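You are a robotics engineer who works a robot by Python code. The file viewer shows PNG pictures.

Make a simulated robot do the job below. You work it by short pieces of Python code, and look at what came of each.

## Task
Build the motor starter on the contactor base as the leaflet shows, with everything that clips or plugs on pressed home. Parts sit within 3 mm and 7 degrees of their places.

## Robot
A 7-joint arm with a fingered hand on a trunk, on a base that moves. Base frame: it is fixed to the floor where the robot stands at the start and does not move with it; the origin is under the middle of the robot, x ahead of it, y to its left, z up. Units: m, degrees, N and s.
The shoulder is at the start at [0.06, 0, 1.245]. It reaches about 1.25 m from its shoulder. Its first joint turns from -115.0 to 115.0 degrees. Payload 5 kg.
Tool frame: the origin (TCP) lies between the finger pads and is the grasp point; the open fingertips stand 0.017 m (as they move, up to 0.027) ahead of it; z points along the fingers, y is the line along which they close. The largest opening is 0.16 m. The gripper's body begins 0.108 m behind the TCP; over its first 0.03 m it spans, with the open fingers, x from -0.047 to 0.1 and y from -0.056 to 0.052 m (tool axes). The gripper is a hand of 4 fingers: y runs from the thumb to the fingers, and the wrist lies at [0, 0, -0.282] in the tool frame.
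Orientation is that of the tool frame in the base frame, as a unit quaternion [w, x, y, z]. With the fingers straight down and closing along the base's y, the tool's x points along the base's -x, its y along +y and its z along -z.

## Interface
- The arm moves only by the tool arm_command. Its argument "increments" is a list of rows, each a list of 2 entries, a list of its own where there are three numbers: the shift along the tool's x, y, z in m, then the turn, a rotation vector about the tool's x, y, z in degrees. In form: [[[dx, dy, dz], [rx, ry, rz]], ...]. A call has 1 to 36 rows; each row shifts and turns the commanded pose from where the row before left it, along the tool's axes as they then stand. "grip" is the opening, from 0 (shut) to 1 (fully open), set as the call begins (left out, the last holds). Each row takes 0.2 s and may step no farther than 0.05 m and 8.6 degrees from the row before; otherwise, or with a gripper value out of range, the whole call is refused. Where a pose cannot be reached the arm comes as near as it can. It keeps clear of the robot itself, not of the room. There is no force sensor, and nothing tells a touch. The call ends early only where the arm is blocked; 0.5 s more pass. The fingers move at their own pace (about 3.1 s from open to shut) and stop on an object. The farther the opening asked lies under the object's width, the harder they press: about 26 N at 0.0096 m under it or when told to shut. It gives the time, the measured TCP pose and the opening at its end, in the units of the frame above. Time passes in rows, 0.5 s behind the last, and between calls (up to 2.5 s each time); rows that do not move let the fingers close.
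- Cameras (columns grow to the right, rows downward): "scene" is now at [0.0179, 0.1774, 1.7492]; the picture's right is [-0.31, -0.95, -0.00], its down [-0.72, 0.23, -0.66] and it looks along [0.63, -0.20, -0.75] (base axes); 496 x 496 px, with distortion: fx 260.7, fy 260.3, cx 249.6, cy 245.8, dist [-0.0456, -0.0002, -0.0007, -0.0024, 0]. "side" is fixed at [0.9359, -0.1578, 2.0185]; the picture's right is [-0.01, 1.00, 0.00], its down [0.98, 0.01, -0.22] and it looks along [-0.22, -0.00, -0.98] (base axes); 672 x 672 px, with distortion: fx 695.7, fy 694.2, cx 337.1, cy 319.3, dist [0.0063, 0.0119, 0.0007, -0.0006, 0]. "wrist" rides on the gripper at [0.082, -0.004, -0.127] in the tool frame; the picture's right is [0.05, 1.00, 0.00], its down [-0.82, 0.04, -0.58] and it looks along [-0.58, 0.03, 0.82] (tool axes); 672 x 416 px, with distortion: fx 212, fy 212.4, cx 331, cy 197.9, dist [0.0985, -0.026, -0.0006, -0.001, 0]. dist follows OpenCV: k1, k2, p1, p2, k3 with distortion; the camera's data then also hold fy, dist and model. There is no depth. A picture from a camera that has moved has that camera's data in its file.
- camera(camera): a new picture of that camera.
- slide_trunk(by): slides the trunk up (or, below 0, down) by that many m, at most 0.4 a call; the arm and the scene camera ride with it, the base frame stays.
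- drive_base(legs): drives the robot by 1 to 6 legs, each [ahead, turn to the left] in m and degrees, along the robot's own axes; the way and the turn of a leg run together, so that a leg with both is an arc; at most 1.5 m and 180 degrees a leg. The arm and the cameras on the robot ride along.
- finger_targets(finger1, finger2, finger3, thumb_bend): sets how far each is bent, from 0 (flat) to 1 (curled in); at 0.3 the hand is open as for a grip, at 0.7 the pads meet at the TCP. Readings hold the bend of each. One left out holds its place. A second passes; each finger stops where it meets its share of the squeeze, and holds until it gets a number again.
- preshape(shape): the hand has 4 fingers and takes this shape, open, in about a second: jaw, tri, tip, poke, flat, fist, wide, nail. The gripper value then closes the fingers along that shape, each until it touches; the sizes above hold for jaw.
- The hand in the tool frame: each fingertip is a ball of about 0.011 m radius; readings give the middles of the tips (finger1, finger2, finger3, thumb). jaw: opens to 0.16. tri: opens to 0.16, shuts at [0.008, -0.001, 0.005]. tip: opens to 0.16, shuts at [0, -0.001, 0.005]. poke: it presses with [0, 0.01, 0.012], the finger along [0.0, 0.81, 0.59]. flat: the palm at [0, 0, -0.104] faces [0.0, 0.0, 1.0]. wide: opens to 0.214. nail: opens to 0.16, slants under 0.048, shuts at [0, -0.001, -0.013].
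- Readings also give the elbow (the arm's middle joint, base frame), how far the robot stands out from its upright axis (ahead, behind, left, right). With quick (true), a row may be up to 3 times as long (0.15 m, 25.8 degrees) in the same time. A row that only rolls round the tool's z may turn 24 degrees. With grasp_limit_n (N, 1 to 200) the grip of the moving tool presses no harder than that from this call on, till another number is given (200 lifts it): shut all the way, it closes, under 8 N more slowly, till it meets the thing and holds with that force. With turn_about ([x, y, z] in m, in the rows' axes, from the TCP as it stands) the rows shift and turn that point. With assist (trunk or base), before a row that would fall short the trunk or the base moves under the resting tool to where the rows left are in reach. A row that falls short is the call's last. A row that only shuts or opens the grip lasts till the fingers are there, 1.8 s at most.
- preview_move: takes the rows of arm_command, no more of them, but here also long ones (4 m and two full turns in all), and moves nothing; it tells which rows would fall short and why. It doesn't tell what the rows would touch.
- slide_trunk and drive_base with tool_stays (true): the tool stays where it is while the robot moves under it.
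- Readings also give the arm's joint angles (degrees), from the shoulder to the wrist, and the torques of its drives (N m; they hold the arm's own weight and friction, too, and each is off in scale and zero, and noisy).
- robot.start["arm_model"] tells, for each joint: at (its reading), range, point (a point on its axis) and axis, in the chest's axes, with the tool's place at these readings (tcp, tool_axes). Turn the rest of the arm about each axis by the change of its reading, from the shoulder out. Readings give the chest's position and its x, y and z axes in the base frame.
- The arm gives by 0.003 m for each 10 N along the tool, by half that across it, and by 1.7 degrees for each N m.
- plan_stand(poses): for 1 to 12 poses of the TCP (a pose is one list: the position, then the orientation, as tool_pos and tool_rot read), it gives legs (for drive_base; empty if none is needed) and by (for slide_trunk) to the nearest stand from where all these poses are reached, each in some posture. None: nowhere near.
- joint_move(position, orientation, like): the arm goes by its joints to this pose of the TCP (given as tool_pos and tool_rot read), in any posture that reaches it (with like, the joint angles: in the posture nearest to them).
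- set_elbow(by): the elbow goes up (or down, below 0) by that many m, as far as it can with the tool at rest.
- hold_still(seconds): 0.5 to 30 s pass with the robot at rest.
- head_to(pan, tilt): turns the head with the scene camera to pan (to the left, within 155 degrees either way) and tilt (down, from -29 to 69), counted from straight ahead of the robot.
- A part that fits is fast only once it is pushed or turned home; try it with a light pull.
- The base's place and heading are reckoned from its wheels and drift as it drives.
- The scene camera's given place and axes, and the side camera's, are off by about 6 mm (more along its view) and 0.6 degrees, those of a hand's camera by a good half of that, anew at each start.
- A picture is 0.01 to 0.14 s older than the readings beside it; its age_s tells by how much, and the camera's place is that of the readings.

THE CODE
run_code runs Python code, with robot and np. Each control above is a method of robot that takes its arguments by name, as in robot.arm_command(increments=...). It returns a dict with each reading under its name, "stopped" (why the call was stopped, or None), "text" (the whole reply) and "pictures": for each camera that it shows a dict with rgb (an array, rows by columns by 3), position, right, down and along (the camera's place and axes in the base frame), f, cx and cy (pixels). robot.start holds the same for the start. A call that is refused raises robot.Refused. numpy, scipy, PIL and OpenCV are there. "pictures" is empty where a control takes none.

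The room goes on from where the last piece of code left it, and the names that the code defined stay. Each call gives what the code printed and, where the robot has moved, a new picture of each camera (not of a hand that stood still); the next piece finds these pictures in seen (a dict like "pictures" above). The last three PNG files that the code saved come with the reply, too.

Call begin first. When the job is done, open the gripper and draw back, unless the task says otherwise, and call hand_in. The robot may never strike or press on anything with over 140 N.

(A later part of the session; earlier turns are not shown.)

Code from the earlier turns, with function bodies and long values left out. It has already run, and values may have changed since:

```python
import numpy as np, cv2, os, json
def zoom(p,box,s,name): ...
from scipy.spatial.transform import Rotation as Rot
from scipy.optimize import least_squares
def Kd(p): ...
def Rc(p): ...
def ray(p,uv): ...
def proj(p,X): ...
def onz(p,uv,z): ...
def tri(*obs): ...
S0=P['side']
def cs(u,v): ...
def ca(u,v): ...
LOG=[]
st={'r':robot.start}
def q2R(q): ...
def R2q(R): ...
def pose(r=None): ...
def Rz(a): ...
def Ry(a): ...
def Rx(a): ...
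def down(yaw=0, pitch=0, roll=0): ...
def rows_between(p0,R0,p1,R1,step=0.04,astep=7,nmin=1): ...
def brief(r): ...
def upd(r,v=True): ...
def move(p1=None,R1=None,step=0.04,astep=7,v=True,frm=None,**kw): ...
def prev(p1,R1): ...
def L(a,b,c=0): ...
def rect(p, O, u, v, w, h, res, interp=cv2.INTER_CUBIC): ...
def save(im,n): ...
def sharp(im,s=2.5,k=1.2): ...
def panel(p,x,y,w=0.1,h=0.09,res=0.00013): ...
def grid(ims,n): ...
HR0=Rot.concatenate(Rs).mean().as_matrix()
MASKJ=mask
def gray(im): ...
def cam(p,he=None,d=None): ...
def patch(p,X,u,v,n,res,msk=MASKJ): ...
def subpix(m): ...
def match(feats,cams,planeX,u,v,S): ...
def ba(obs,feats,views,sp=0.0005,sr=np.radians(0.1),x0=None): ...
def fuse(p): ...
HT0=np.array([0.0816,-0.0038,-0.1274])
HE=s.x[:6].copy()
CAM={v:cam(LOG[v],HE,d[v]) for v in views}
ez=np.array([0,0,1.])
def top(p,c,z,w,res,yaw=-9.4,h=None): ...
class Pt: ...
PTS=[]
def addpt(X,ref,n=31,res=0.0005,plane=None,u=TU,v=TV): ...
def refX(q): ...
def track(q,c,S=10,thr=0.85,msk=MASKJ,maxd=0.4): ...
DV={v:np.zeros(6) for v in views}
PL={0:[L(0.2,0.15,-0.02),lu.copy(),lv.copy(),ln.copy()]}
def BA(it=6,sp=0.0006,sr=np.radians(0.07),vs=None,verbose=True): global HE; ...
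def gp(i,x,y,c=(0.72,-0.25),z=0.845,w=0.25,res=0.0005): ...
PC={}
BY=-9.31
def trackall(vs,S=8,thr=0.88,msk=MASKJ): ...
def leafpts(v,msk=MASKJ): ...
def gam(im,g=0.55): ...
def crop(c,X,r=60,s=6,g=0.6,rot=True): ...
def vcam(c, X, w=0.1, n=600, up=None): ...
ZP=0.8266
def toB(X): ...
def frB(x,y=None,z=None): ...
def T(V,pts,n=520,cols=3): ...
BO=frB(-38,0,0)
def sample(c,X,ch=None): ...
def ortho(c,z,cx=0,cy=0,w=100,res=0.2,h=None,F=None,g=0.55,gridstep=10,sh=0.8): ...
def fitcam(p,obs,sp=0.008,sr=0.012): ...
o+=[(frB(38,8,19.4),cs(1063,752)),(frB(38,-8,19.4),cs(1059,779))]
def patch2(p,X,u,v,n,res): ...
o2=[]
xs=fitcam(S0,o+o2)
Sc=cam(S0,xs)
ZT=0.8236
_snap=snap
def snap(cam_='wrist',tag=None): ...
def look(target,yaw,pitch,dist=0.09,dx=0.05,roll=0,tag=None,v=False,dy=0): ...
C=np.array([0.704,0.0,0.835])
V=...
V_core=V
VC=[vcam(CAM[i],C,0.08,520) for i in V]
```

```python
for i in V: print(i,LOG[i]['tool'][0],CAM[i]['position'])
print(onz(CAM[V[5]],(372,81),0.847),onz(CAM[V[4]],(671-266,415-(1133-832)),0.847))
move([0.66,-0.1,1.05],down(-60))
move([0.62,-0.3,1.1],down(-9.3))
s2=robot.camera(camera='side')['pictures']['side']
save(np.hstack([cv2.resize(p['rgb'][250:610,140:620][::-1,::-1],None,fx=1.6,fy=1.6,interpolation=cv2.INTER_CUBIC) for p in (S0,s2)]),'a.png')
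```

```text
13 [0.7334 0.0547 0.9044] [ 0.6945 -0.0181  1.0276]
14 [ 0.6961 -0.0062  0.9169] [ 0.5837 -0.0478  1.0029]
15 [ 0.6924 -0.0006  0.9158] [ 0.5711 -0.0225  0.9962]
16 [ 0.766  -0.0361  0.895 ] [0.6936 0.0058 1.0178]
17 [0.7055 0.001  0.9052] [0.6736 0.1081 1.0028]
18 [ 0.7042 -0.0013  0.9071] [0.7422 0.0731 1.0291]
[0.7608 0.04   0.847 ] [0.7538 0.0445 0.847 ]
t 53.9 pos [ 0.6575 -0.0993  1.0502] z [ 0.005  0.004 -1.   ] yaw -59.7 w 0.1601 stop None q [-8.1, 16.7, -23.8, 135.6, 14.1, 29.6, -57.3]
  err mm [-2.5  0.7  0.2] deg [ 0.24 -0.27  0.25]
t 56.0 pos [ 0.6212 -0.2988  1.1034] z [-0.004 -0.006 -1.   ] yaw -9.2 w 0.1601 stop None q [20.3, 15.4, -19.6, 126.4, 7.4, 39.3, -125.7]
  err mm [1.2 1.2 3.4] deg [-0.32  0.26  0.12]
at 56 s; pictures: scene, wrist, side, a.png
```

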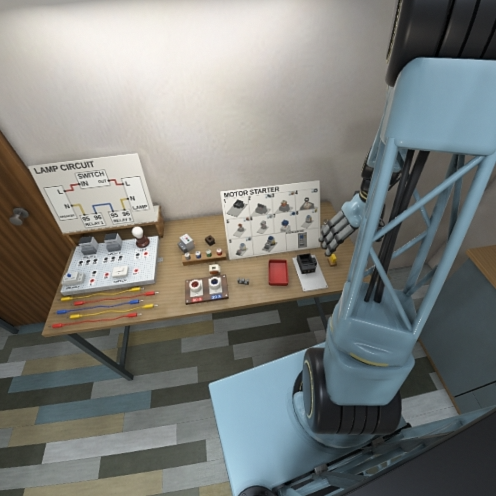

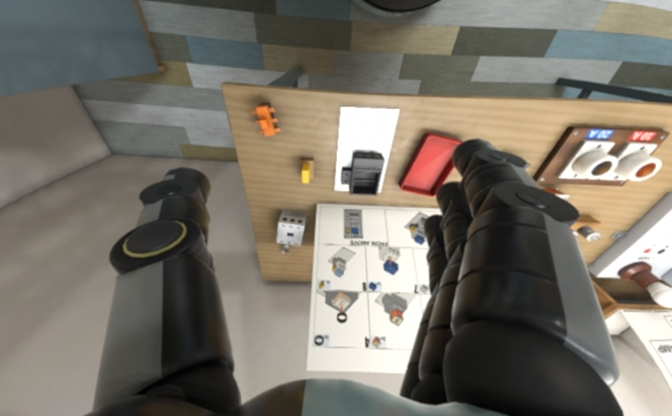

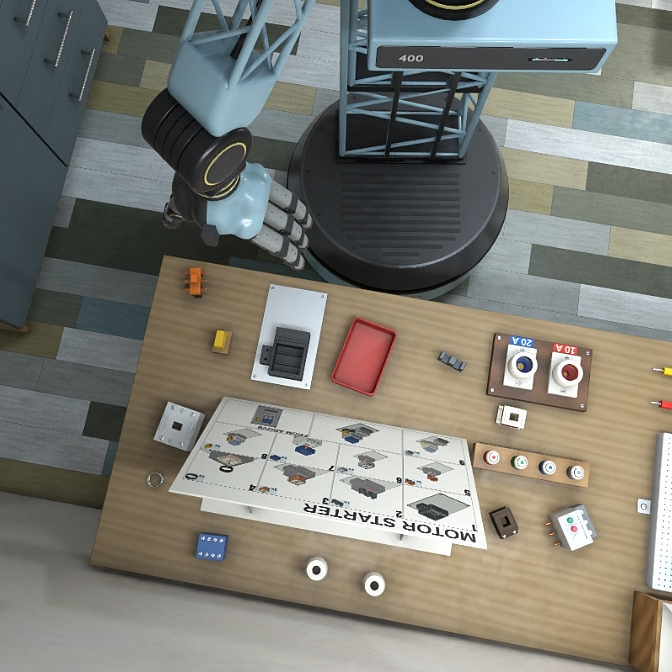

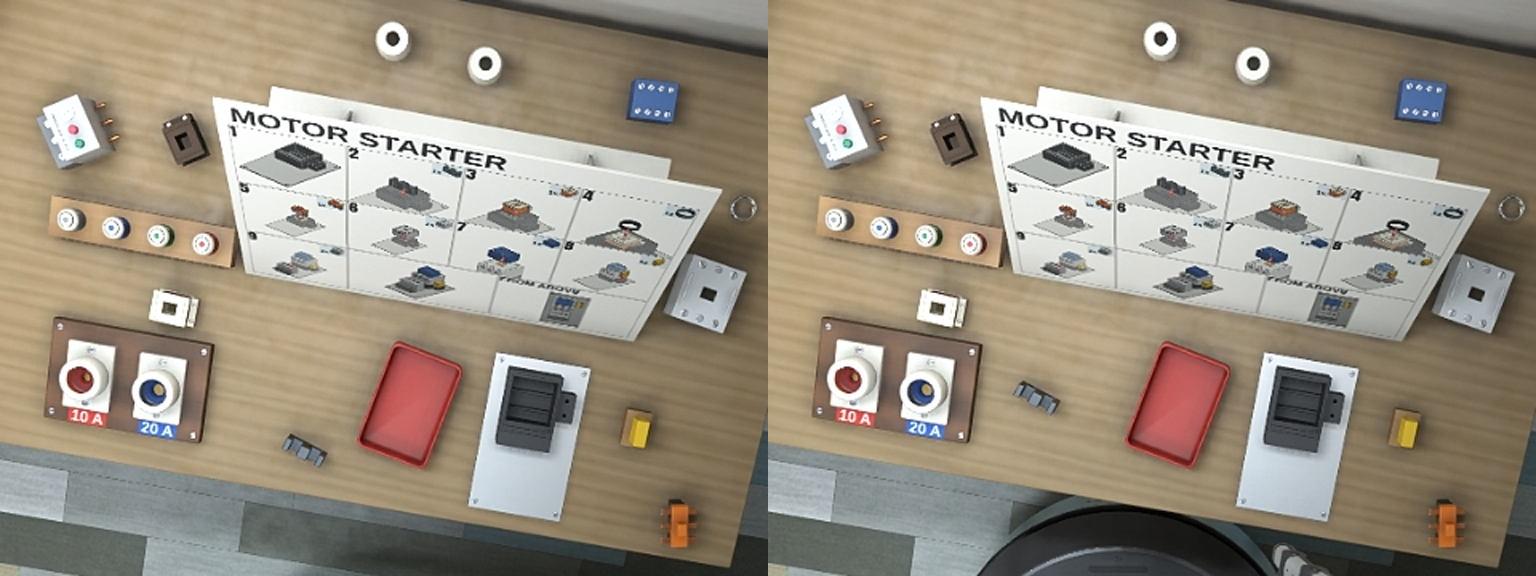

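```python
move([0.75,-0.25,1.3],down(0,30))
prev([0.88,-0.16,1.6],down(0,80))
move([0.88,-0.16,1.6],down(0,80))
HS=[]
def handshot():
    upd(robot.hold_still(seconds=0.5),False);r=st['r'];print(r['shape'],r['gripper_width'],r['fingertips'],r['bend'])
    s_=robot.camera(camera='side')['pictures']['side'];w=robot.camera(camera='wrist')['pictures']['wrist']
    HS.append((cam(s_,xs),w,pose(),r['fingertips'],r['shape'],r['gripper_width']))
def grip(w,n=1,**kw):
    r=upd(robot.arm_command(increments=[[[0,0,0],[0,0,0]]]*n,grip=float(np.clip(w/0.16,0,1)),**kw),False)
    print('w',r['gripper_width'],r['fingertips'],r['stopped']);return r
for shp in ('nail','tip'):
    upd(robot.preshape(shape=shp),False)
    for w in (0.06,0.04,0.014):
        grip(w,8);handshot()
def hview(h,w=150,res=0.3):
    c,_,(tp,tR),*_=h
    im=rect(c,tp+tR@np.array([0,-w/2000,0.03]),tR[:,1],-tR[:,2],w/1000,w/1000,res/1000)
    im=np.ascontiguousarray(gam(im,0.7))
    for y in range(-70,71,10):
        for z in range(-110,31,10):
            cv2.drawMarker(im,(int((y+w/2)/res),int((w-30+z)/res)),(255,0,0) if y==0 or z==0 else (0,255,255),cv2.MARKER_CROSS,4,1)
    return im
save(grid([hview(h) for h in HS],3),'a.png')
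save(grid([h[1]['rgb'][::-1,::-1] for h in HS],2),'b.png')
```

```text
t 57.9 pos [ 0.7505 -0.2524  1.2995] z [ 0.499 -0.005 -0.867] yaw -0.3 w 0.1601 stop None q [20.6, -0.7, -13.1, 121.8, 27.0, 36.2, -142.1]
  err mm [ 0.5 -2.4 -0.5] deg [-0.16  0.09 -0.28]
would fall short: row 4 (row 4: the arm would meet the robot's body; short by 0.065 m and 9.0 degrees; another posture of the arm reaches the last pose; with assist the robot looks for a place from which the rows are in reach)
fingertips at the last pose, as now bent (base frame): [[0.881, -0.071, 1.569], [0.886, -0.072, 1.598], [0.891, -0.072, 1.628], [0.884, -0.254, 1.598]]
t 61.2 pos [ 0.8512 -0.1835  1.5374] z [ 0.94   0.005 -0.341] yaw 0.2 w 0.1601 stop None q [-23.9, -15.6, -42.3, 119.9, 67.7, 13.3, -172.9]
  err mm [-28.8 -23.5 -62.6] deg [0.26 9.95 0.22]
w 0.059 [[0.0302, 0.1245, -0.0147], [0.0002, 0.0415, -0.0036], [-0.0305, 0.1246, -0.0151], [-0.0004, -0.043, -0.0042]] None
nail 0.059 [[0.0302, 0.1245, -0.0147], [0.0002, 0.0415, -0.0036], [-0.0305, 0.1246, -0.0151], [-0.0004, -0.043, -0.0042]] [0.02, 0.57, 0.01, 0.42]
w 0.0394 [[0.0297, 0.1247, -0.0146], [0.0, 0.0296, -0.0125], [-0.0305, 0.1246, -0.0151], [0.0008, -0.033, -0.0138]] None
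nail 0.0394 [[0.0297, 0.1247, -0.0146], [0.0, 0.0296, -0.0125], [-0.0305, 0.1246, -0.0151], [0.0008, -0.033, -0.0138]] [0.01, 0.65, 0.02, 0.5]
w 0.0136 [[0.0297, 0.1247, -0.0146], [0.0002, 0.0169, -0.0117], [-0.0303, 0.1228, -0.0129], [-0.0001, -0.02, -0.0143]] None
nail 0.0136 [[0.0297, 0.1247, -0.0146], [0.0002, 0.0169, -0.0117], [-0.0303, 0.1228, -0.0129], [-0.0001, -0.02, -0.0143]] [0.01, 0.72, 0.02, 0.57]
w 0.0606 [[0.0304, 0.124, -0.0141], [-0.0002, 0.0417, 0.0056], [-0.0296, 0.1258, -0.0148], [0.001, -0.0425, 0.004]] None
tip 0.0606 [[0.0304, 0.124, -0.0141], [-0.0002, 0.0417, 0.0056], [-0.0296, 0.1258, -0.0148], [0.001, -0.0425, 0.004]] [0.02, 0.55, 0.01, 0.55]
w 0.041 [[0.0304, 0.124, -0.0141], [0.0002, 0.0318, 0.006], [-0.0298, 0.1237, -0.0142], [0.0, -0.0322, 0.0039]] None
tip 0.041 [[0.0304, 0.124, -0.0141], [0.0002, 0.0318, 0.006], [-0.0298, 0.1237, -0.0142], [0.0, -0.0322, 0.0039]] [0.02, 0.6, 0.01, 0.6]
w 0.0143 [[0.0302, 0.1253, -0.0149], [-0.0001, 0.0178, 0.0057], [-0.0302, 0.1209, -0.0108], [0.0, -0.0198, 0.0041]] None
tip 0.0143 [[0.0302, 0.1253, -0.0149], [-0.0001, 0.0178, 0.0057], [-0.0302, 0.1209, -0.0108], [0.0, -0.0198, 0.0041]] [0.01, 0.67, 0.03, 0.66]
at 85 s; pictures: scene, wrist, side, a.png, b.png
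```

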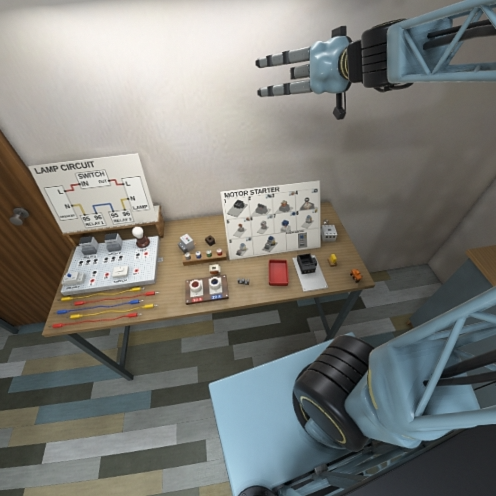

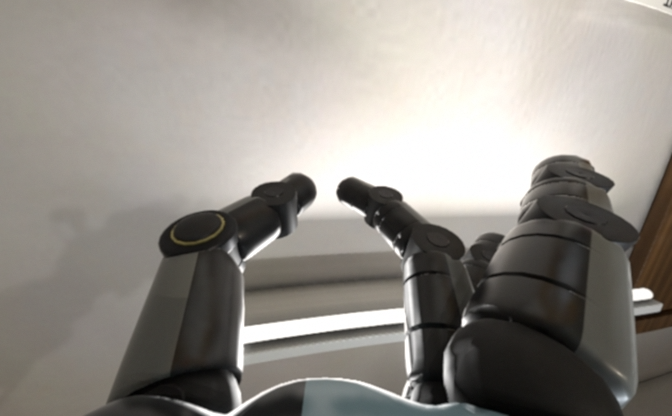

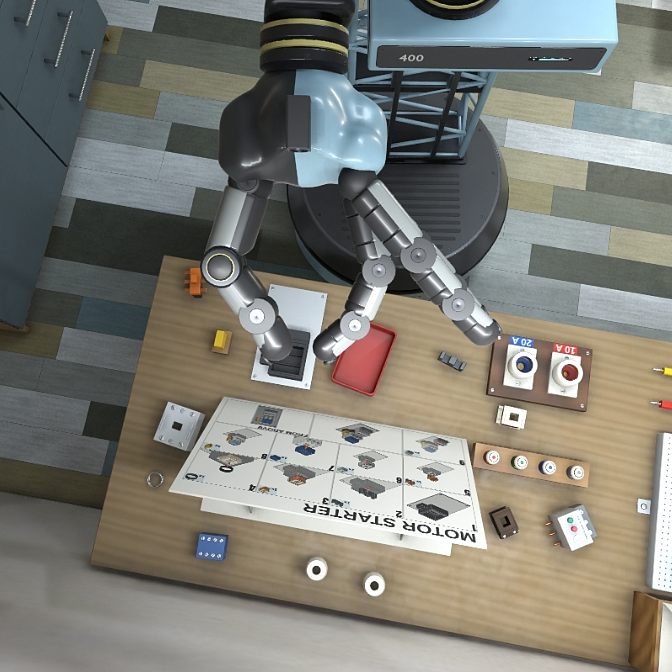

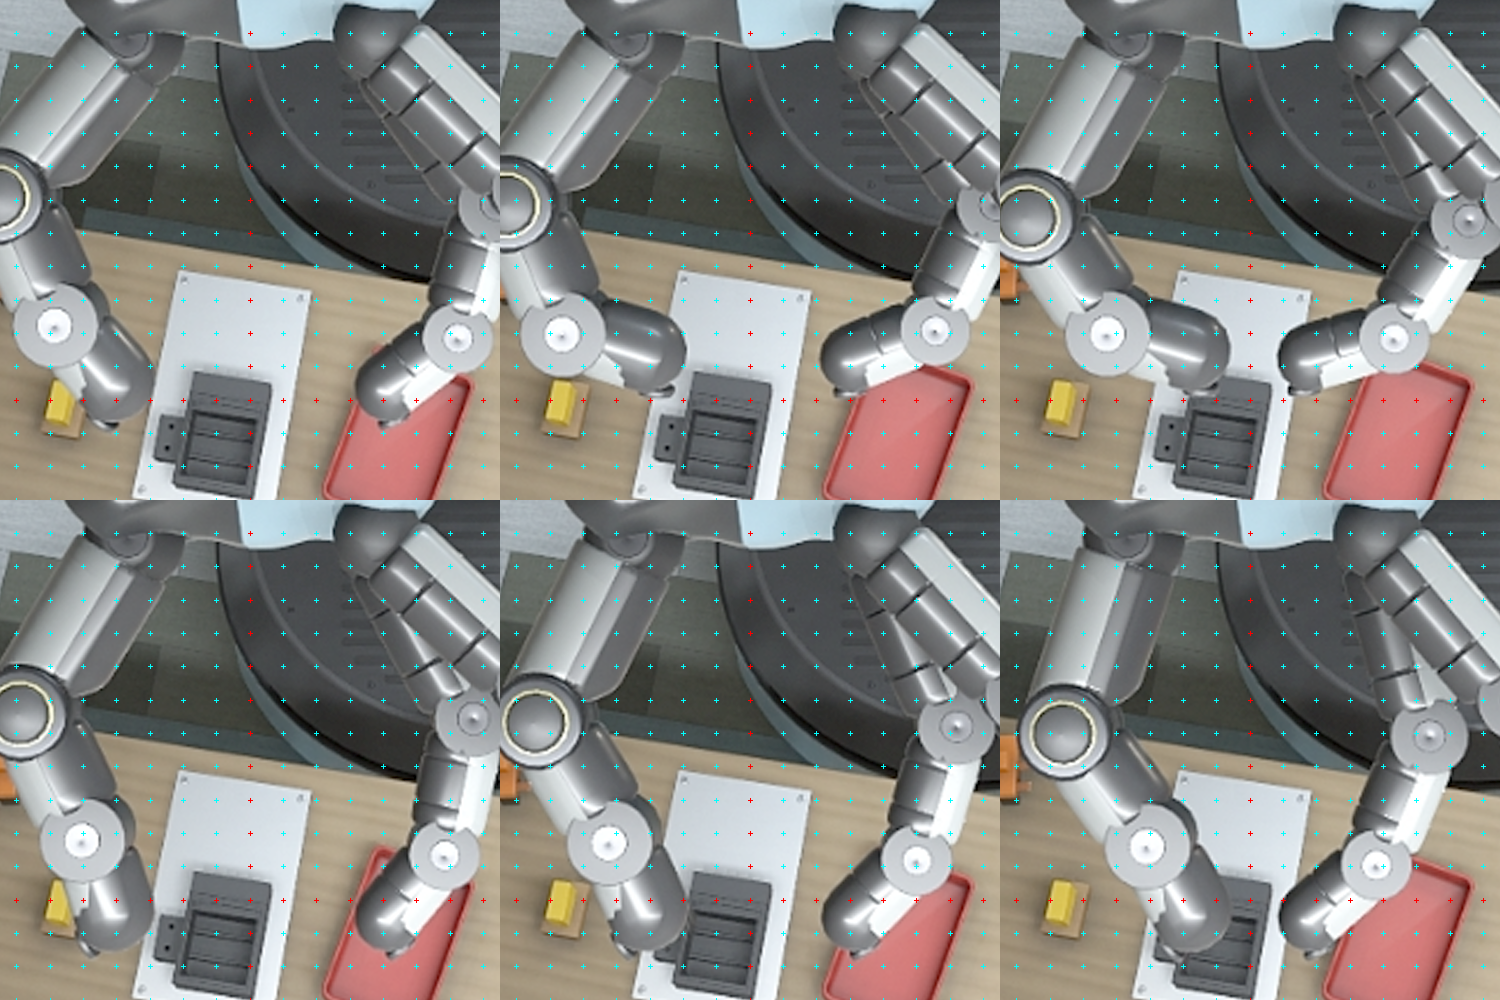

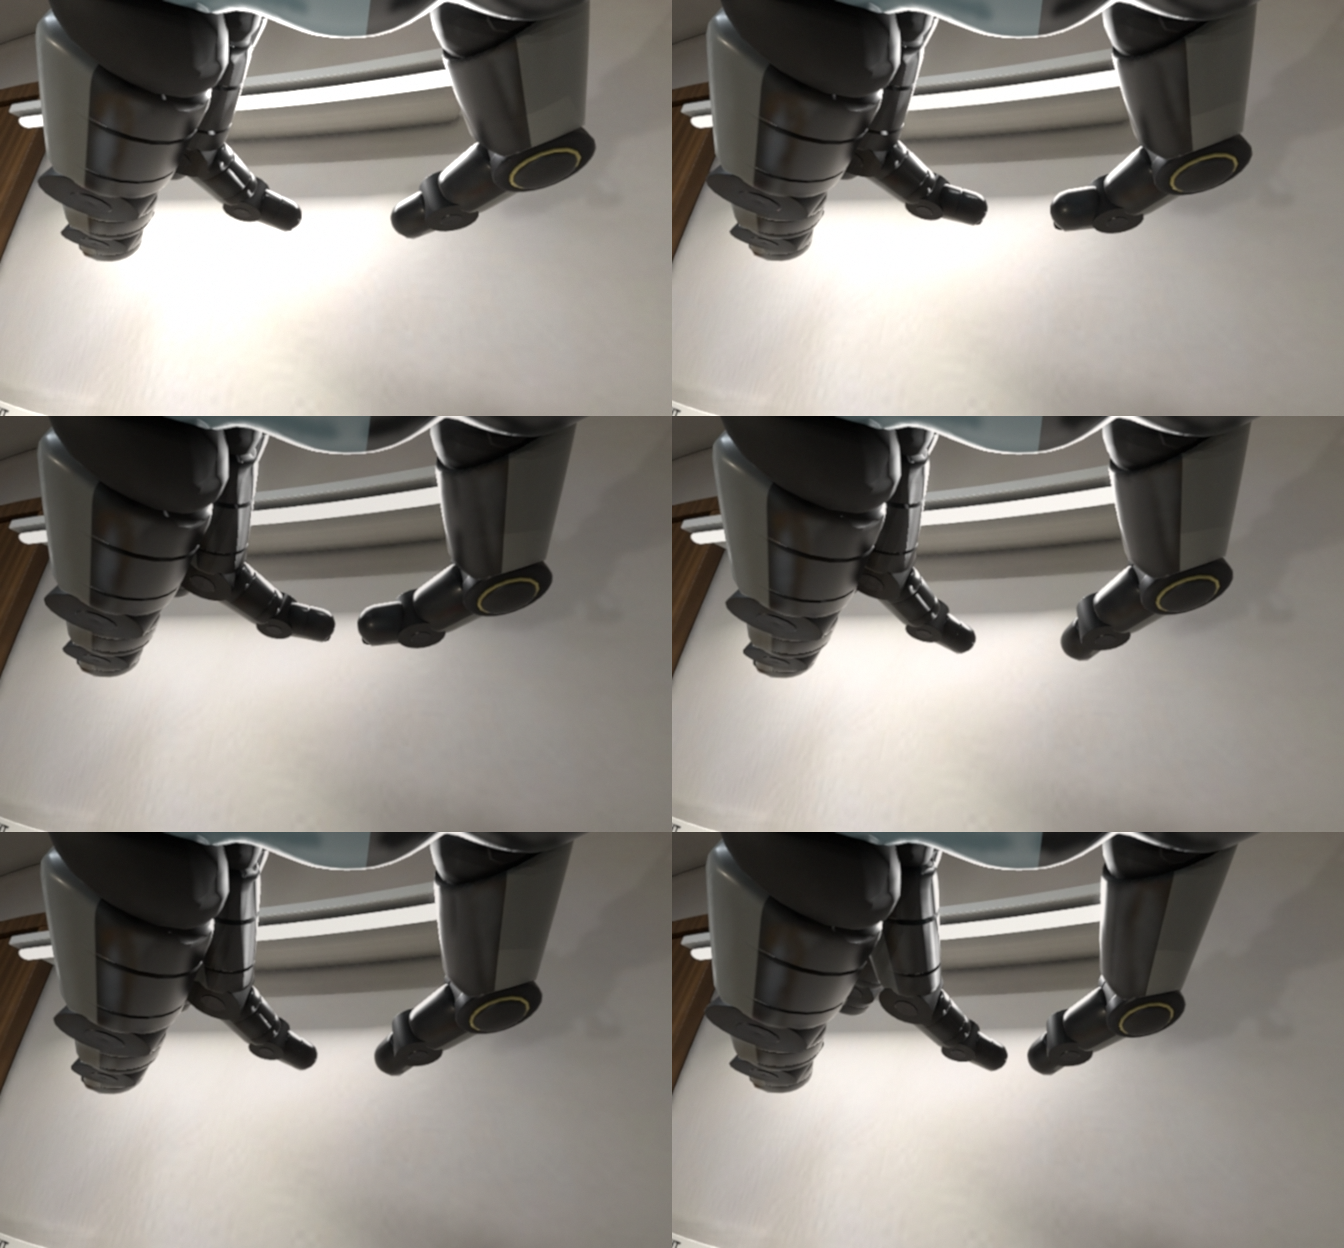

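```python
def box_edges(b):
    lo=np.array(b[0::2],float);hi=np.array(b[1::2],float);E=[]
    for a in range(3):
        j,k=[(1,2),(0,2),(0,1)][a]
        for sj in (0,1):
            for sk in (0,1):
                A=lo.copy();A[j]=(lo,hi)[sj][j];A[k]=(lo,hi)[sk][k];B=A.copy();B[a]=hi[a];E.append((A,B,a,j,k))
    return E
def inside(P_,boxes):
    m=np.zeros(len(P_),bool)
    for b in boxes: m|=np.all((P_>np.array(b[0::2]))&(P_<np.array(b[1::2])),1)
    return m
def occluded(P_,o,boxes,sh=0.12):
    d=o-P_;d=d/np.linalg.norm(d,axis=1)[:,None];d[np.abs(d)<1e-9]=1e-9;m=np.zeros(len(P_),bool)
    for b in boxes:
        lo=np.array(b[0::2])+sh;hi=np.array(b[1::2])-sh
        t1=(lo-P_)/d;t2=(hi-P_)/d;tn=np.minimum(t1,t2).max(1);tf=np.maximum(t1,t2).min(1);m|=(tf>np.maximum(tn,0))
    return m
def model_pts(M,spec=None,ds=1.2):
    # M: dict(boxes, segs, circles); spec fixes the sampling so that it can be re-evaluated with other sizes
    boxes=M['boxes'];E=[e for b in boxes for e in box_edges(b)]+[(np.array(a,float),np.array(b,float),None,0,0) for a,b in M.get('segs',[])]
    A=np.array([e[0] for e in E]);B=np.array([e[1] for e in E])
    if spec is None:
        ii=[];tt=[]
        for i,(a,b,ax,j,k) in enumerate(E):
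            Ln=np.linalg.norm(b-a);n=max(1,int((Ln-2)/ds));t=(np.arange(n)+.5)/n;t=(1+t*(Ln-2))/Ln if Ln>2.5 else np.array([0.5])
            if ax is not None:
                P_=a+t[:,None]*(b-a);oc=[inside(P_+0.1*sj*np.eye(3)[j]+0.1*sk*np.eye(3)[k],boxes) for sj in(-1,1) for sk in(-1,1)]
                c=np.sum(oc,0);t=t[(c==1)|(c==3)]
            ii+=[i]*len(t);tt+=list(t)
        spec=(np.array(ii),np.array(tt))
    ii,tt=spec;D=(B-A)[ii];P_=A[ii]+tt[:,None]*D;D=D/np.linalg.norm(D,axis=1)[:,None]
    for c,r,u,v in M.get('circles',[]):
        a=np.linspace(0,2*np.pi,24,endpoint=False)[:,None];u=np.array(u,float);v=np.array(v,float)
        P_=np.r_[P_,np.array(c)+r*(np.cos(a)*u+np.sin(a)*v)];D=np.r_[D,-np.sin(a)*u+np.cos(a)*v]
    return P_,D,spec
def edge_search(c,uv,tn,R,gmin=4):
    if 'f32' not in c: c['f32']=c['rgb'].astype(np.float32)
    nn=np.c_[-tn[:,1],tn[:,0]];s=np.arange(-R-1,R+1.01,0.25)
    prof=0
    for t in (-0.8,0,0.8):
        g=(uv[:,None]+s[None,:,None]*nn[:,None]+t*tn[:,None]).astype(np.float32)
        prof=prof+cv2.remap(c['f32'],g[...,0],g[...,1],cv2.INTER_CUBIC)/3
    gr=np.linalg.norm(prof[:,4:]-prof[:,:-4],axis=2)/1.732;s2=s[2:-2]
    pk=np.zeros_like(gr,bool);pk[:,1:-1]=(gr[:,1:-1]>=gr[:,:-2])&(gr[:,1:-1]>gr[:,2:])
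    sc=np.where(pk,np.sqrt(gr)*np.exp(-0.5*(s2/(0.8*R))**2),0);j=np.clip(sc.argmax(1),1,gr.shape[1]-2);ar=np.arange(len(j))
    a,b,d=gr[ar,j-1],gr[ar,j],gr[ar,j+1];off=s2[j]+0.25*np.clip(0.5*(a-d)/np.minimum(a-2*b+d,-1e-6),-1,1)
    w=np.where((sc.max(1)>0)&(b>gmin),np.minimum(b/20,1),0)
    return uv+off[:,None]*nn,nn,w
def pose_of(par):
    return np.array([par['X'],par['Y'],par['Z']])/1000,Rz(par['yaw'])@Rx(par.get('rx',0))@Ry(par.get('ry',0))
def visible(c,M,P_,t,R,msk):
    W=t+P_@R.T/1000;o=R.T@(c['position']-t)*1000
    ok=~occluded(P_,o,M['boxes']+M.get('occ',[]));uv=proj(c,W);h,w=c['rgb'].shape[:2]
    cc=(W-c['position'])@Rc(c);ok&=(cc[:,2]>0)&(np.hypot(cc[:,0],cc[:,1])<1.7*cc[:,2])
    ok&=(uv[:,0]>3)&(uv[:,0]<w-4)&(uv[:,1]>3)&(uv[:,1]<h-4)
    m=c.get('mask',msk)
    if m is not None: ok&=m[np.clip(uv[:,1].astype(int),0,h-1),np.clip(uv[:,0].astype(int),0,w-1)]>0
    return ok,uv,W
def fit(mf,par,free,cams,Rs=(3,2,1.5,1.2,1),msk=None,prior=None,v=True,gmin=4,posef=None):
    par=dict(par);par0=dict(par);posef=posef or pose_of
    for R_ in Rs:
        M=mf(par);P_,D,spec=model_pts(M);t,R=posef(par);data=[]
        for c in cams:
            ok,uv,W=visible(c,M,P_,t,R,msk)
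            if not ok.any(): continue
            tn=proj(c,W[ok]+D[ok]@R.T*1e-4)-uv[ok];ln_=np.linalg.norm(tn,axis=1);tn/=ln_[:,None]
            m,nn,w=edge_search(c,uv[ok],tn,R_,gmin);w=w*(ln_>0.25*ln_.max());data.append((c,ok,m,nn,w))
        def f(x,raw=False):
            q=dict(par);q.update(zip(free,x));P2=model_pts(mf(q),spec)[0];t,R=posef(q);W=t+P2@R.T/1000
            r=[np.sum((proj(c,W[ok])-m)*nn,1) for c,ok,m,nn,w in data]
            if raw: return r
            pr=[(q[k]-par0[k])/(prior or {}).get(k,5.)*0.5 for k in free]
            return np.r_[np.concatenate([np.sign(a)*np.sqrt(d[4]*np.log1p((a/(0.3*R_))**2))*0.3*R_ for a,d in zip(r,data)]),pr]
        s=least_squares(f,[par[k] for k in free],max_nfev=12,diff_step=None,x_scale=1.0)
        par.update(zip(free,map(float,s.x)))
    if v:
        sd=np.sqrt(np.diag(np.linalg.inv(s.jac.T@s.jac)))*0.5
        print(' '.join('%s=%.2f(%.2f)'%(k,par[k],e) for k,e in zip(free,sd)))
        print('  res',[(int((d[4]>0).sum()),round(float(np.median(np.abs(a[d[4]>0]))),2)) for a,d in zip(f(s.x,True),data) if (d[4]>0).any()])
    return par
def overlay(mf,par,cams,w=0.08,n=500,cols=3,name='a.png',g=0.6,ctr=(0,0,15),extra=(),posef=None,hidden=False):
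    posef=posef or pose_of;ims=[]
    t0,R0=posef(par)
    for c in cams:
        q=vcam(c,t0+R0@np.array(ctr)/1000,w,n);im=np.ascontiguousarray(sharp(gam(q['rgb'],g),4,0.5))
        for m_,p_,col in [(mf,par,(255,0,255))]+list(extra):
            t,R=posef(p_);M=m_(p_);P_,D,_=model_pts(M,ds=1.0);ok,uv,W=visible(c,M,P_,t,R,None)
            for a in proj(q,W[ok|hidden]).reshape(-1,2): cv2.circle(im,(int(a[0]*16),int(a[1]*16)),12,col,-1,cv2.LINE_AA,4)
        ims.append(im)
    im=grid(ims,min(cols,len(ims)))
    if name: save(im,name)
    return im
# part frames: like B (x right, y back) at yaw=0 -> x=world x; so the base has yaw BY-90
def m_core(p):
    l,t,h,y,o,c=p['l']/2,p['t']/2,p['h'],p['yk'],p['o'],p['c']/2
    return dict(boxes=[(-l,l,-t,t,0,y),(-l,-l+o,-t,t,0,h),(l-o,l,-t,t,0,h),(-c,c,-t,t,0,p['hc'])])
trackall(V_core[:4],6,0.88);BA(4,verbose=False)
core=dict(X=704,Y=0,Z=823.6,yaw=60,l=45,t=13.5,h=24,hc=24,yk=7,o=6,c=11.5)
cc=[CAM[i] for i in V_core[:4]]
core=fit(m_core,core,['X','Y','yaw'],cc,Rs=(5,4,3))
core=fit(m_core,core,['X','Y','Z','yaw','l','t','h','hc','yk','o','c'],cc)
_=overlay(m_core,core,cc,cols=2,w=0.07,n=600)
print([ (i,sum(i in q.obs for q in PTS)) for i in V_core])
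```

```text
he [ 2.71 -4.12  3.43] [0.302 0.325 0.086] sd [0.27 0.37 0.32] [0.034 0.04  0.036] step 8.227649521895386e-06
X=701.48(0.03) Y=1.30(0.02) yaw=62.29(0.11)
  res [(112, 0.73), (302, 0.49), (306, 0.49), (162, 0.72)]
X=701.75(0.05) Y=1.48(0.03) Z=820.58(0.16) yaw=62.72(0.13) l=44.54(0.10) t=12.87(0.07) h=25.38(0.19) hc=25.48(0.20) yk=8.14(0.24) o=5.64(0.08) c=10.67(0.12)
  res [(112, 0.24), (300, 0.16), (302, 0.12), (148, 0.45)]
[(13, 5), (14, 40), (15, 31), (16, 26), (17, 0), (18, 0)]
at 85 s; pictures: a.png
```

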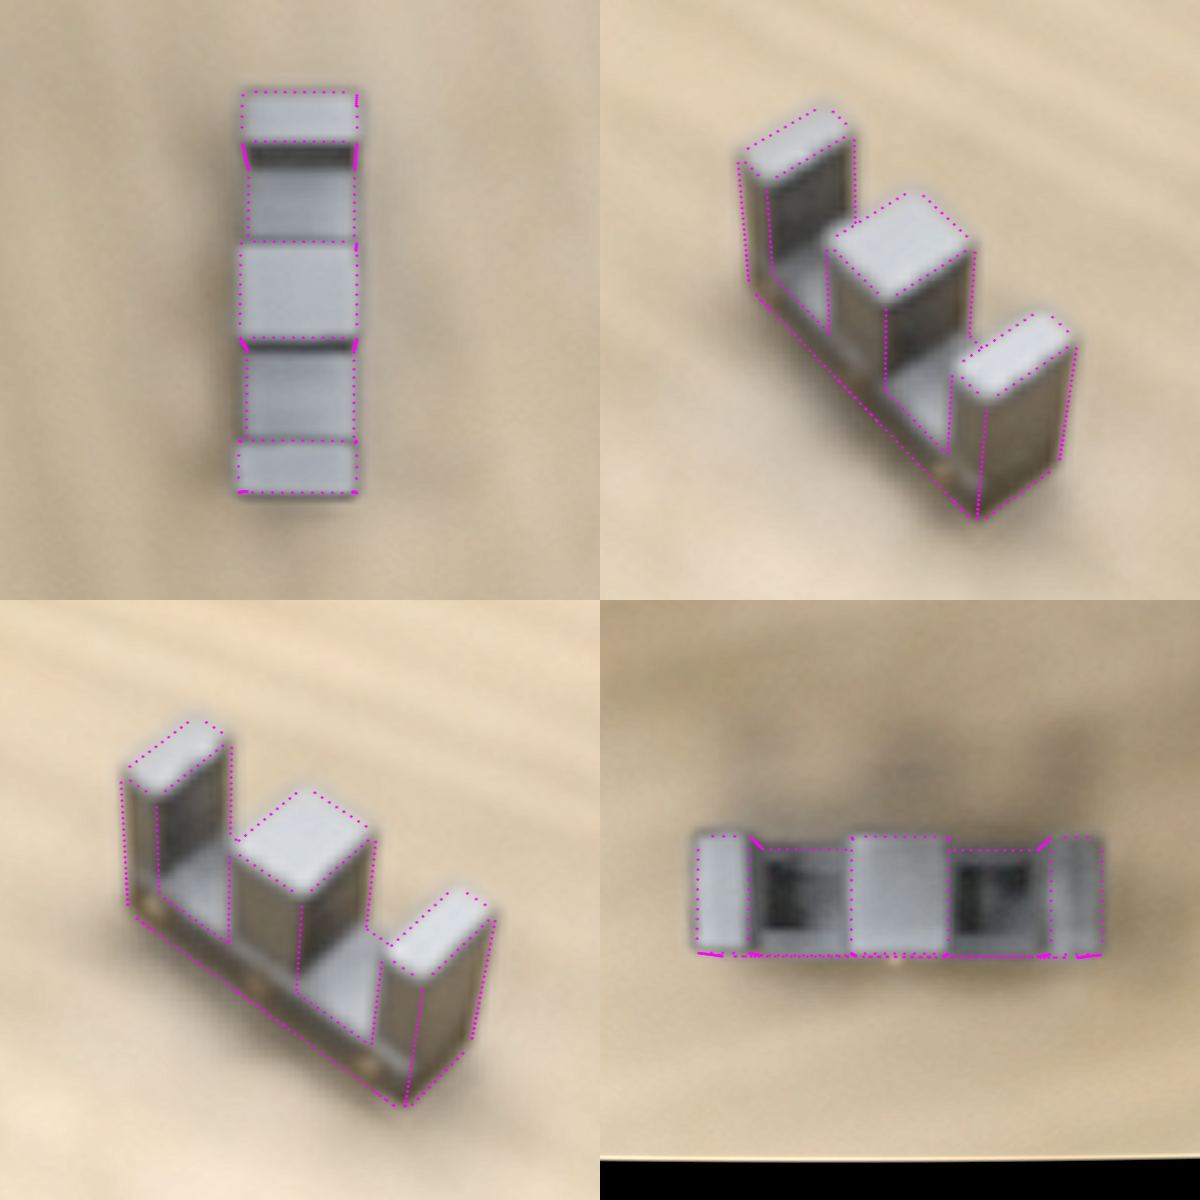

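```python
def m_base(p):
    a,b,w,d,H,Hl=p['a'],p['b'],p['w'],p['d'],p['H'],p['Hl'];la,lb=p['la'],p['lb'];fl=p['fl']
    bx=[(-w,w,-d,d,0,fl),(-w,-a,-d,d,0,H),(a,w,-d,d,0,H),(-w,w,b,d,0,H),(-w,w,-d,-b,0,H),
        (-la,-a,-lb,lb,H-1,Hl),(a,la,-lb,lb,H-1,Hl),(-la,la,b,lb,H-1,Hl),(-la,la,-lb,-b,H-1,Hl),
        (-a,a,-b-1,-p['sy'],0,p['sz']),(-a,a,p['r0'],p['r1'],0,p['rz']),(-a,a,-p['r1'],-p['r0'],0,p['rz']),
        (-w,w,-p['fy'],-d,0,p['fz']),(w-1,p['kx'],-p['ky'],p['ky'],0,p['kz']),(p['px0'],p['px1'],p['py0'],p['py1'],-p['pt'],0)]
    ci=[((p['hx'],s*p['hy'],p['kz']),p['hr'],(1,0,0),(0,1,0)) for s in(-1,1)]+[((s*p['jx'],-p['fy'],p['jz']),p['jr'],(1,0,0),(0,0,1)) for s in(-1,0,1)]
    return dict(boxes=bx,circles=ci)
base=dict(X=BO[0]*1000,Y=BO[1]*1000,Z=ZP*1000,yaw=BY-90,a=23.5,b=27,w=28,d=32,H=30,Hl=34,la=25.5,lb=29,fl=4,sy=21,sz=30,r0=8,r1=10.5,rz=9,fy=49,fz=30,kx=47,ky=16,kz=19.4,px0=-44.2,px1=59.5,py0=-128.6,py1=44.3,pt=4,hx=38,hy=8,hr=1.5,jx=17,jz=15,jr=4.5)
trackall(range(13),4);BA(3,verbose=False)
cb=[CAM[i] for i in range(7,13)]
base=fit(m_base,base,[k for k in base if k not in('Z','pt')],cb,Rs=(2,1.5,1.2,1,1),msk=MASKJ,gmin=2)
_=overlay(m_base,base,cb,cols=3,w=0.1,n=540,g=0.5,ctr=(3,-6,20))
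```

```text
he [ 2.71 -4.12  3.43] [0.301 0.324 0.086] sd [0.27 0.37 0.32] [0.034 0.04  0.036] step 0.00014937074438800438
X=761.06(0.03) Y=-241.89(0.01) yaw=-99.09(0.02) a=23.56(0.03) b=26.25(0.05) w=28.65(0.02) d=32.32(0.04) H=29.74(0.11) Hl=34.67(0.07) la=25.76(0.06) lb=30.22(0.05) fl=4.00(5.00) sy=21.44(0.08) sz=30.58(0.16) r0=7.47(0.05) r1=10.79(0.05) rz=9.64(0.11) fy=49.07(0.05) fz=30.13(0.09) kx=47.90(0.05) ky=15.47(0.08) kz=17.47(0.11) px0=-44.05(0.03) px1=59.21(0.03) py0=-128.92(0.05) py1=43.46(0.05) hx=38.44(0.06) hy=7.95(0.06) hr=1.63(0.04) jx=16.93(0.14) jz=14.32(0.14) jr=4.57(0.08)
  res [(1164, 0.21), (1160, 0.23), (1331, 0.25), (1525, 0.23), (1470, 0.17), (1620, 0.28)]
at 85 s; pictures: a.png
```

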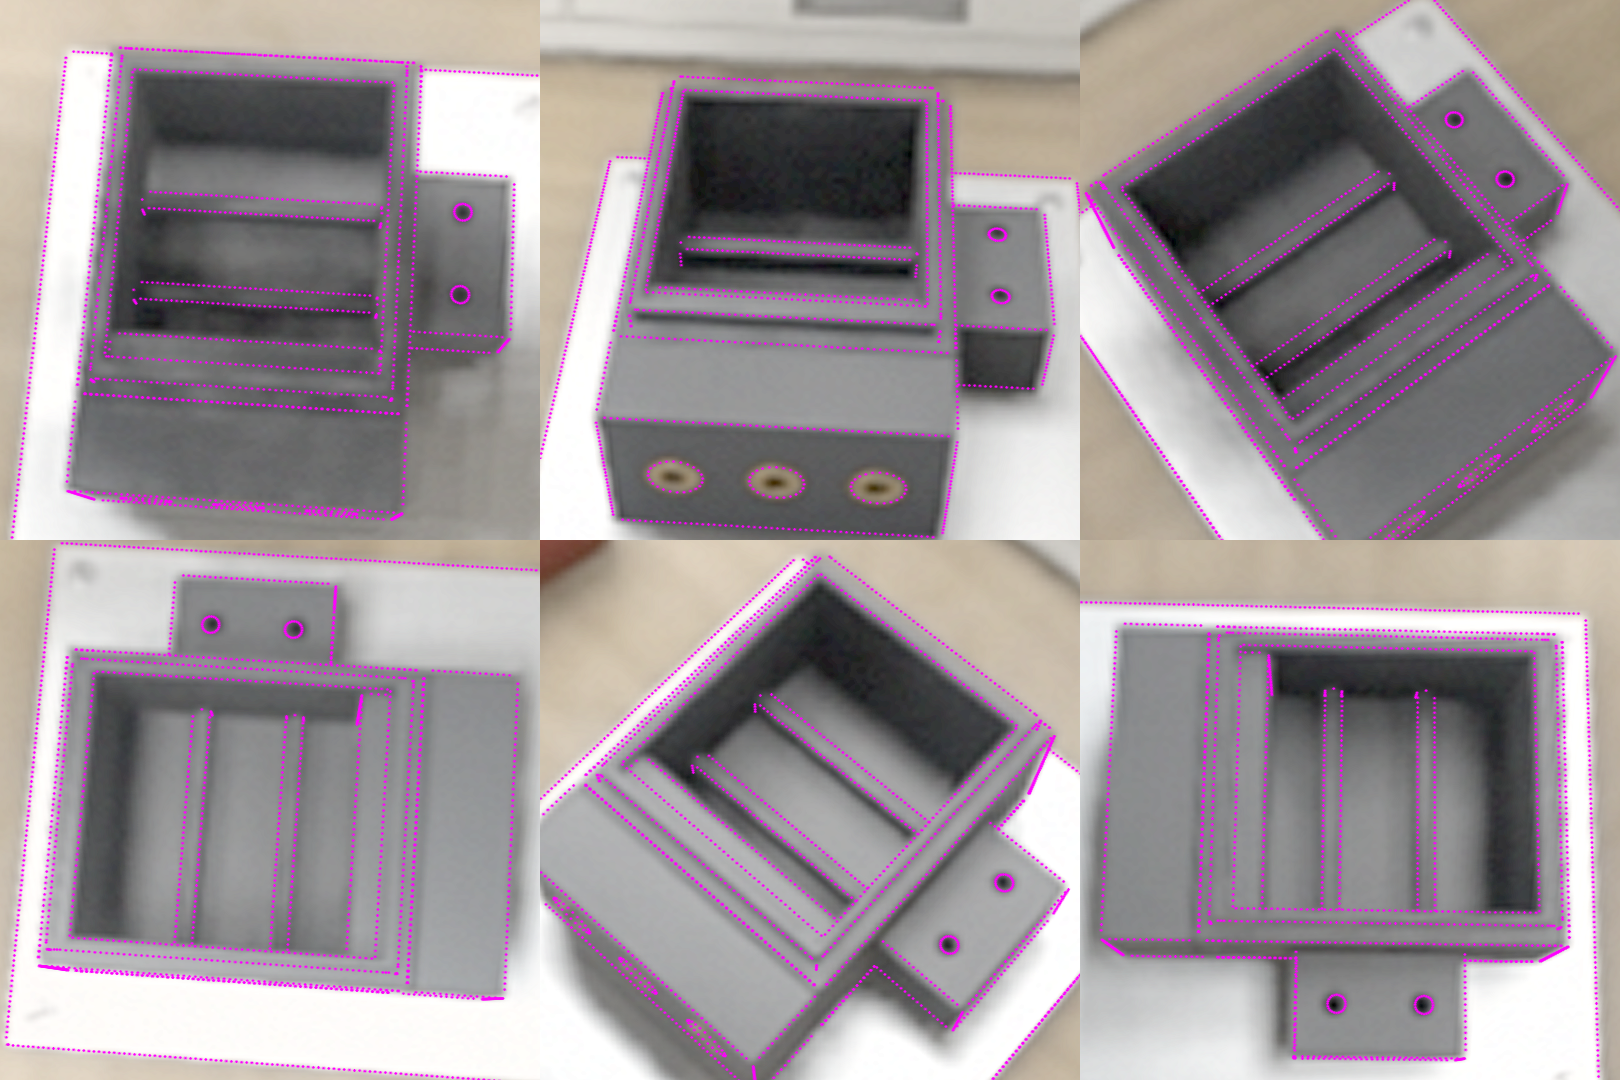

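```python
BO=np.array([base['X'],base['Y'],base['Z']])/1000;BY=base['yaw']+90;BU=-Rz(BY)[:,1];BVv=Rz(BY)[:,0];BR_=np.array([BU,BVv,ez]).T
move([0.75,-0.25,1.3],down(0,30))
move([0.70,-0.1,1.15],down(10,0))
upd(robot.preshape(shape='nail'),False);grip(0.04,8)
prev([0.74,0.03,1.0],down(62,0))
move([0.74,0.03,1.0],down(62,0))
print(st['r']['text'])
```

```text
t 86.9 pos [ 0.7506 -0.2477  1.2998] z [ 0.502  0.004 -0.865] yaw 0.1 w 0.0143 stop None q [-4.5, -1.2, -37.8, 122.1, 26.8, 36.2, -141.9]
  err mm [ 0.6  2.3 -0.2] deg [ 0.22 -0.13  0.06]
t 88.7 pos [ 0.7013 -0.1021  1.1501] z [-0.001 -0.006 -1.   ] yaw 10.0 w 0.0143 stop None q [-13.7, 10.7, -28.4, 125.9, 6.7, 44.8, -118.8]
  err mm [ 1.3 -2.1  0.1] deg [-0.35  0.08 -0.02]
w 0.0386 [[0.0302, 0.1253, -0.0149], [0.0, 0.0309, -0.0126], [-0.0286, 0.124, -0.0148], [0.0003, -0.0315, -0.0132]] None
every row is in reach
fingertips at the last pose, as now bent (base frame): [[0.615, 0.064, 1.016], [0.713, 0.046, 1.013], [0.643, 0.117, 1.016], [0.767, 0.016, 1.014]]
t 96.4 pos [0.7384 0.0331 0.9995] z [-0.001  0.002 -1.   ] yaw 61.8 w 0.0386 stop None q [-11.6, 26.7, -9.6, 126.9, 9.6, 27.2, -157.1]
  err mm [-1.6  3.1 -0.5] deg [ 0.1   0.06 -0.25]
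t: 96.4
tool_pos: [0.7384, 0.0331, 0.9995]
tool_rot: [0.0, -0.513, 0.858, 0.001]
gripper_width: 0.0386
shape: nail
bend: [0.01, 0.65, 0.02, 0.5]
fingertips: [[0.0302, 0.1253, -0.0149], [0.0, 0.0309, -0.0126], [-0.0286, 0.124, -0.0148], [0.0003, -0.0315, -0.0132]]
joint angles: [-11.6, 26.7, -9.6, 126.9, 9.6, 27.2, -157.1]
joint torques: [-1.63, -32.5, -2.96, -8.04, 0.08, 0.11, -0.34]
elbow: [0.489, 0.0453, 1.6696]
joints allow a turn about the tool's z of: [360.0, -80.0]
trunk travel left (down, up): [-0.6, 0.39]
robot x, y, heading: [0.1694, 0.0017, 0.2]
stands out: [0.655, 0.31, 0.35, 0.35]
chest position: [0.1729, 0.0013, 1.2462]
chest axes: [[1.0, 0.0021, 0.0001], [-0.0021, 1.0, 0.0002], [-0.0001, -0.0002, 1.0]]
head pan, tilt: [-18.2, 48.8]
at 96 s; pictures: scene, wrist, side
```

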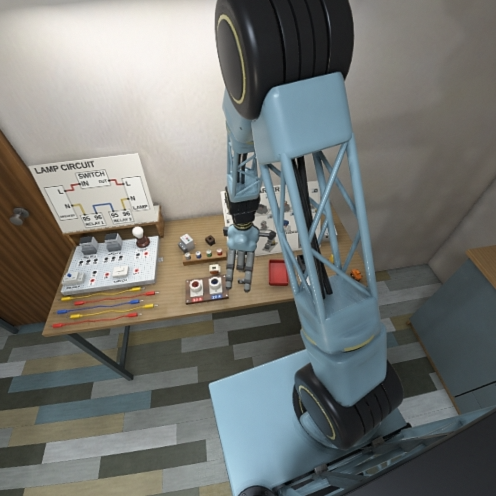

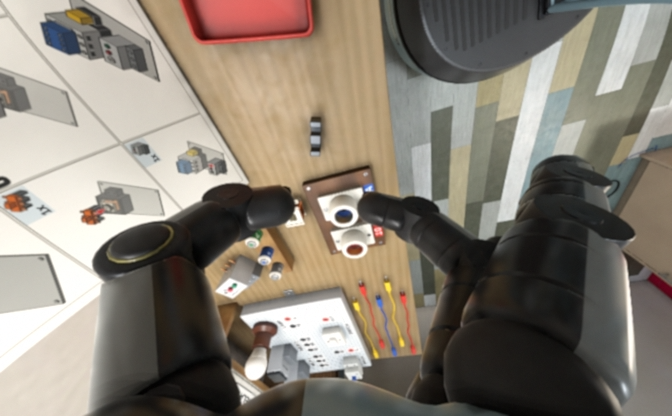

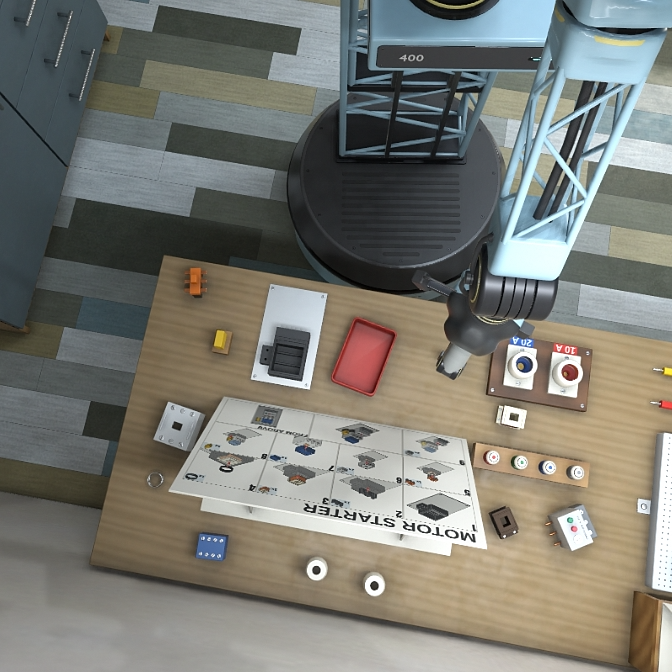

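```python
def toolof(c):
    Rn=Rc(c)@Rot.from_rotvec(HE[3:6]).as_matrix().T; on=c['position']-Rn@HE[:3]
    tR=Rn@HR0.T; return on-tR@HT0,tR
def loc(i,v=True,keep=True,S=7):
    p=LOG[i];ob=[]
    for S_,thr in ((S,0.88),(3,0.9)):
        ob=[]
        for q in PTS:
            if len(q.obs)<2 or q.ref==i or getattr(q,'dead',0): continue
            t=track(q,CAM[i],S_,thr,None,0.42)
            if t is not None: ob.append((q,t[0]))
        if len(ob)<3: break
        X=np.array([q.X for q,_ in ob]);U=np.array([u for _,u in ob])
        def f(d):
            r=(proj(cam(p,HE,d),X)-U)/0.15;n=np.linalg.norm(r,axis=1)+1e-9
            return np.r_[(r*(np.sqrt(4*np.log1p(n*n/4))/n)[:,None]).ravel(),d[:3]/0.0006,d[3:]/np.radians(0.07)]
        s=least_squares(f,DV[i],x_scale=0.001);DV[i]=s.x;CAM[i]=cam(p,HE,s.x)
    sd=np.full(6,0.0006);e=np.array([])
    if len(ob)>=3:
        e=np.linalg.norm(proj(CAM[i],X)-U,axis=1);sd=np.sqrt(np.diag(np.linalg.inv(s.jac.T@s.jac)))
        if keep:
            for (q,u),a in zip(ob,e):
                if a<0.45: q.obs[i]=(u,np.eye(2)/0.15)
    tp,tR=toolof(CAM[i]);st['est']=(tp,tR)
    if v: print('pic',i,'n',int((e<0.45).sum()),'/',len(e),'med %.2f'%(np.median(e) if len(e) else 0),'d',(DV[i][:3]*1000).round(1),'sd',(sd[:3]*1000).round(2),'tcp B',toB(tp).round(2))
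    return tp,tR
def see(tag=None,v=True,wait=0.5):
    if wait: upd(robot.hold_still(seconds=wait),False)
    i=snap(tag=tag)['i'];loc(i,v);return i
def go(p1=None,R1=None,step=0.03,astep=6,v=False,**kw):
    # move from the best estimate of the present pose
    frm=st.get('est') or pose()
    r=move(p1,R1,step,astep,v=v,frm=frm,**kw);st['est']=st['aim']
    p,R=pose()
    e=np.linalg.norm(p-st['aim'][0]);a=np.degrees(Rot.from_matrix(R.T@st['aim'][1]).magnitude())
    if r['stopped'] or e>0.006 or a>2:
        st['est']=None;print('OFF',r['stopped'],((p-st['aim'][0])*1000).round(1),a,r['text'][:400]);raise RuntimeError('move fell short')
    return r
def err(p1,R1):
    p,R=st['est'];print('   err B mm',((p-p1)@BR_*1000).round(2),'deg',(np.degrees(Rot.from_matrix(R@R1.T).as_rotvec())@BR_).round(2))
i=see()
Rb=down(BY+90)
prev(frB(0,0,130),Rb)
```

```text
pic 19 n 41 / 41 med 0.08 d [-0.5 -0.3  0.3] sd [0.15 0.19 0.17] tcp B [-266.64  -66.06  173.54]
every row is in reach
fingertips at the last pose, as now bent (base frame): [[0.634, -0.252, 0.973], [0.732, -0.237, 0.97], [0.643, -0.193, 0.973], [0.793, -0.247, 0.972]]
at 97 s; pictures: scene, wrist, side
```

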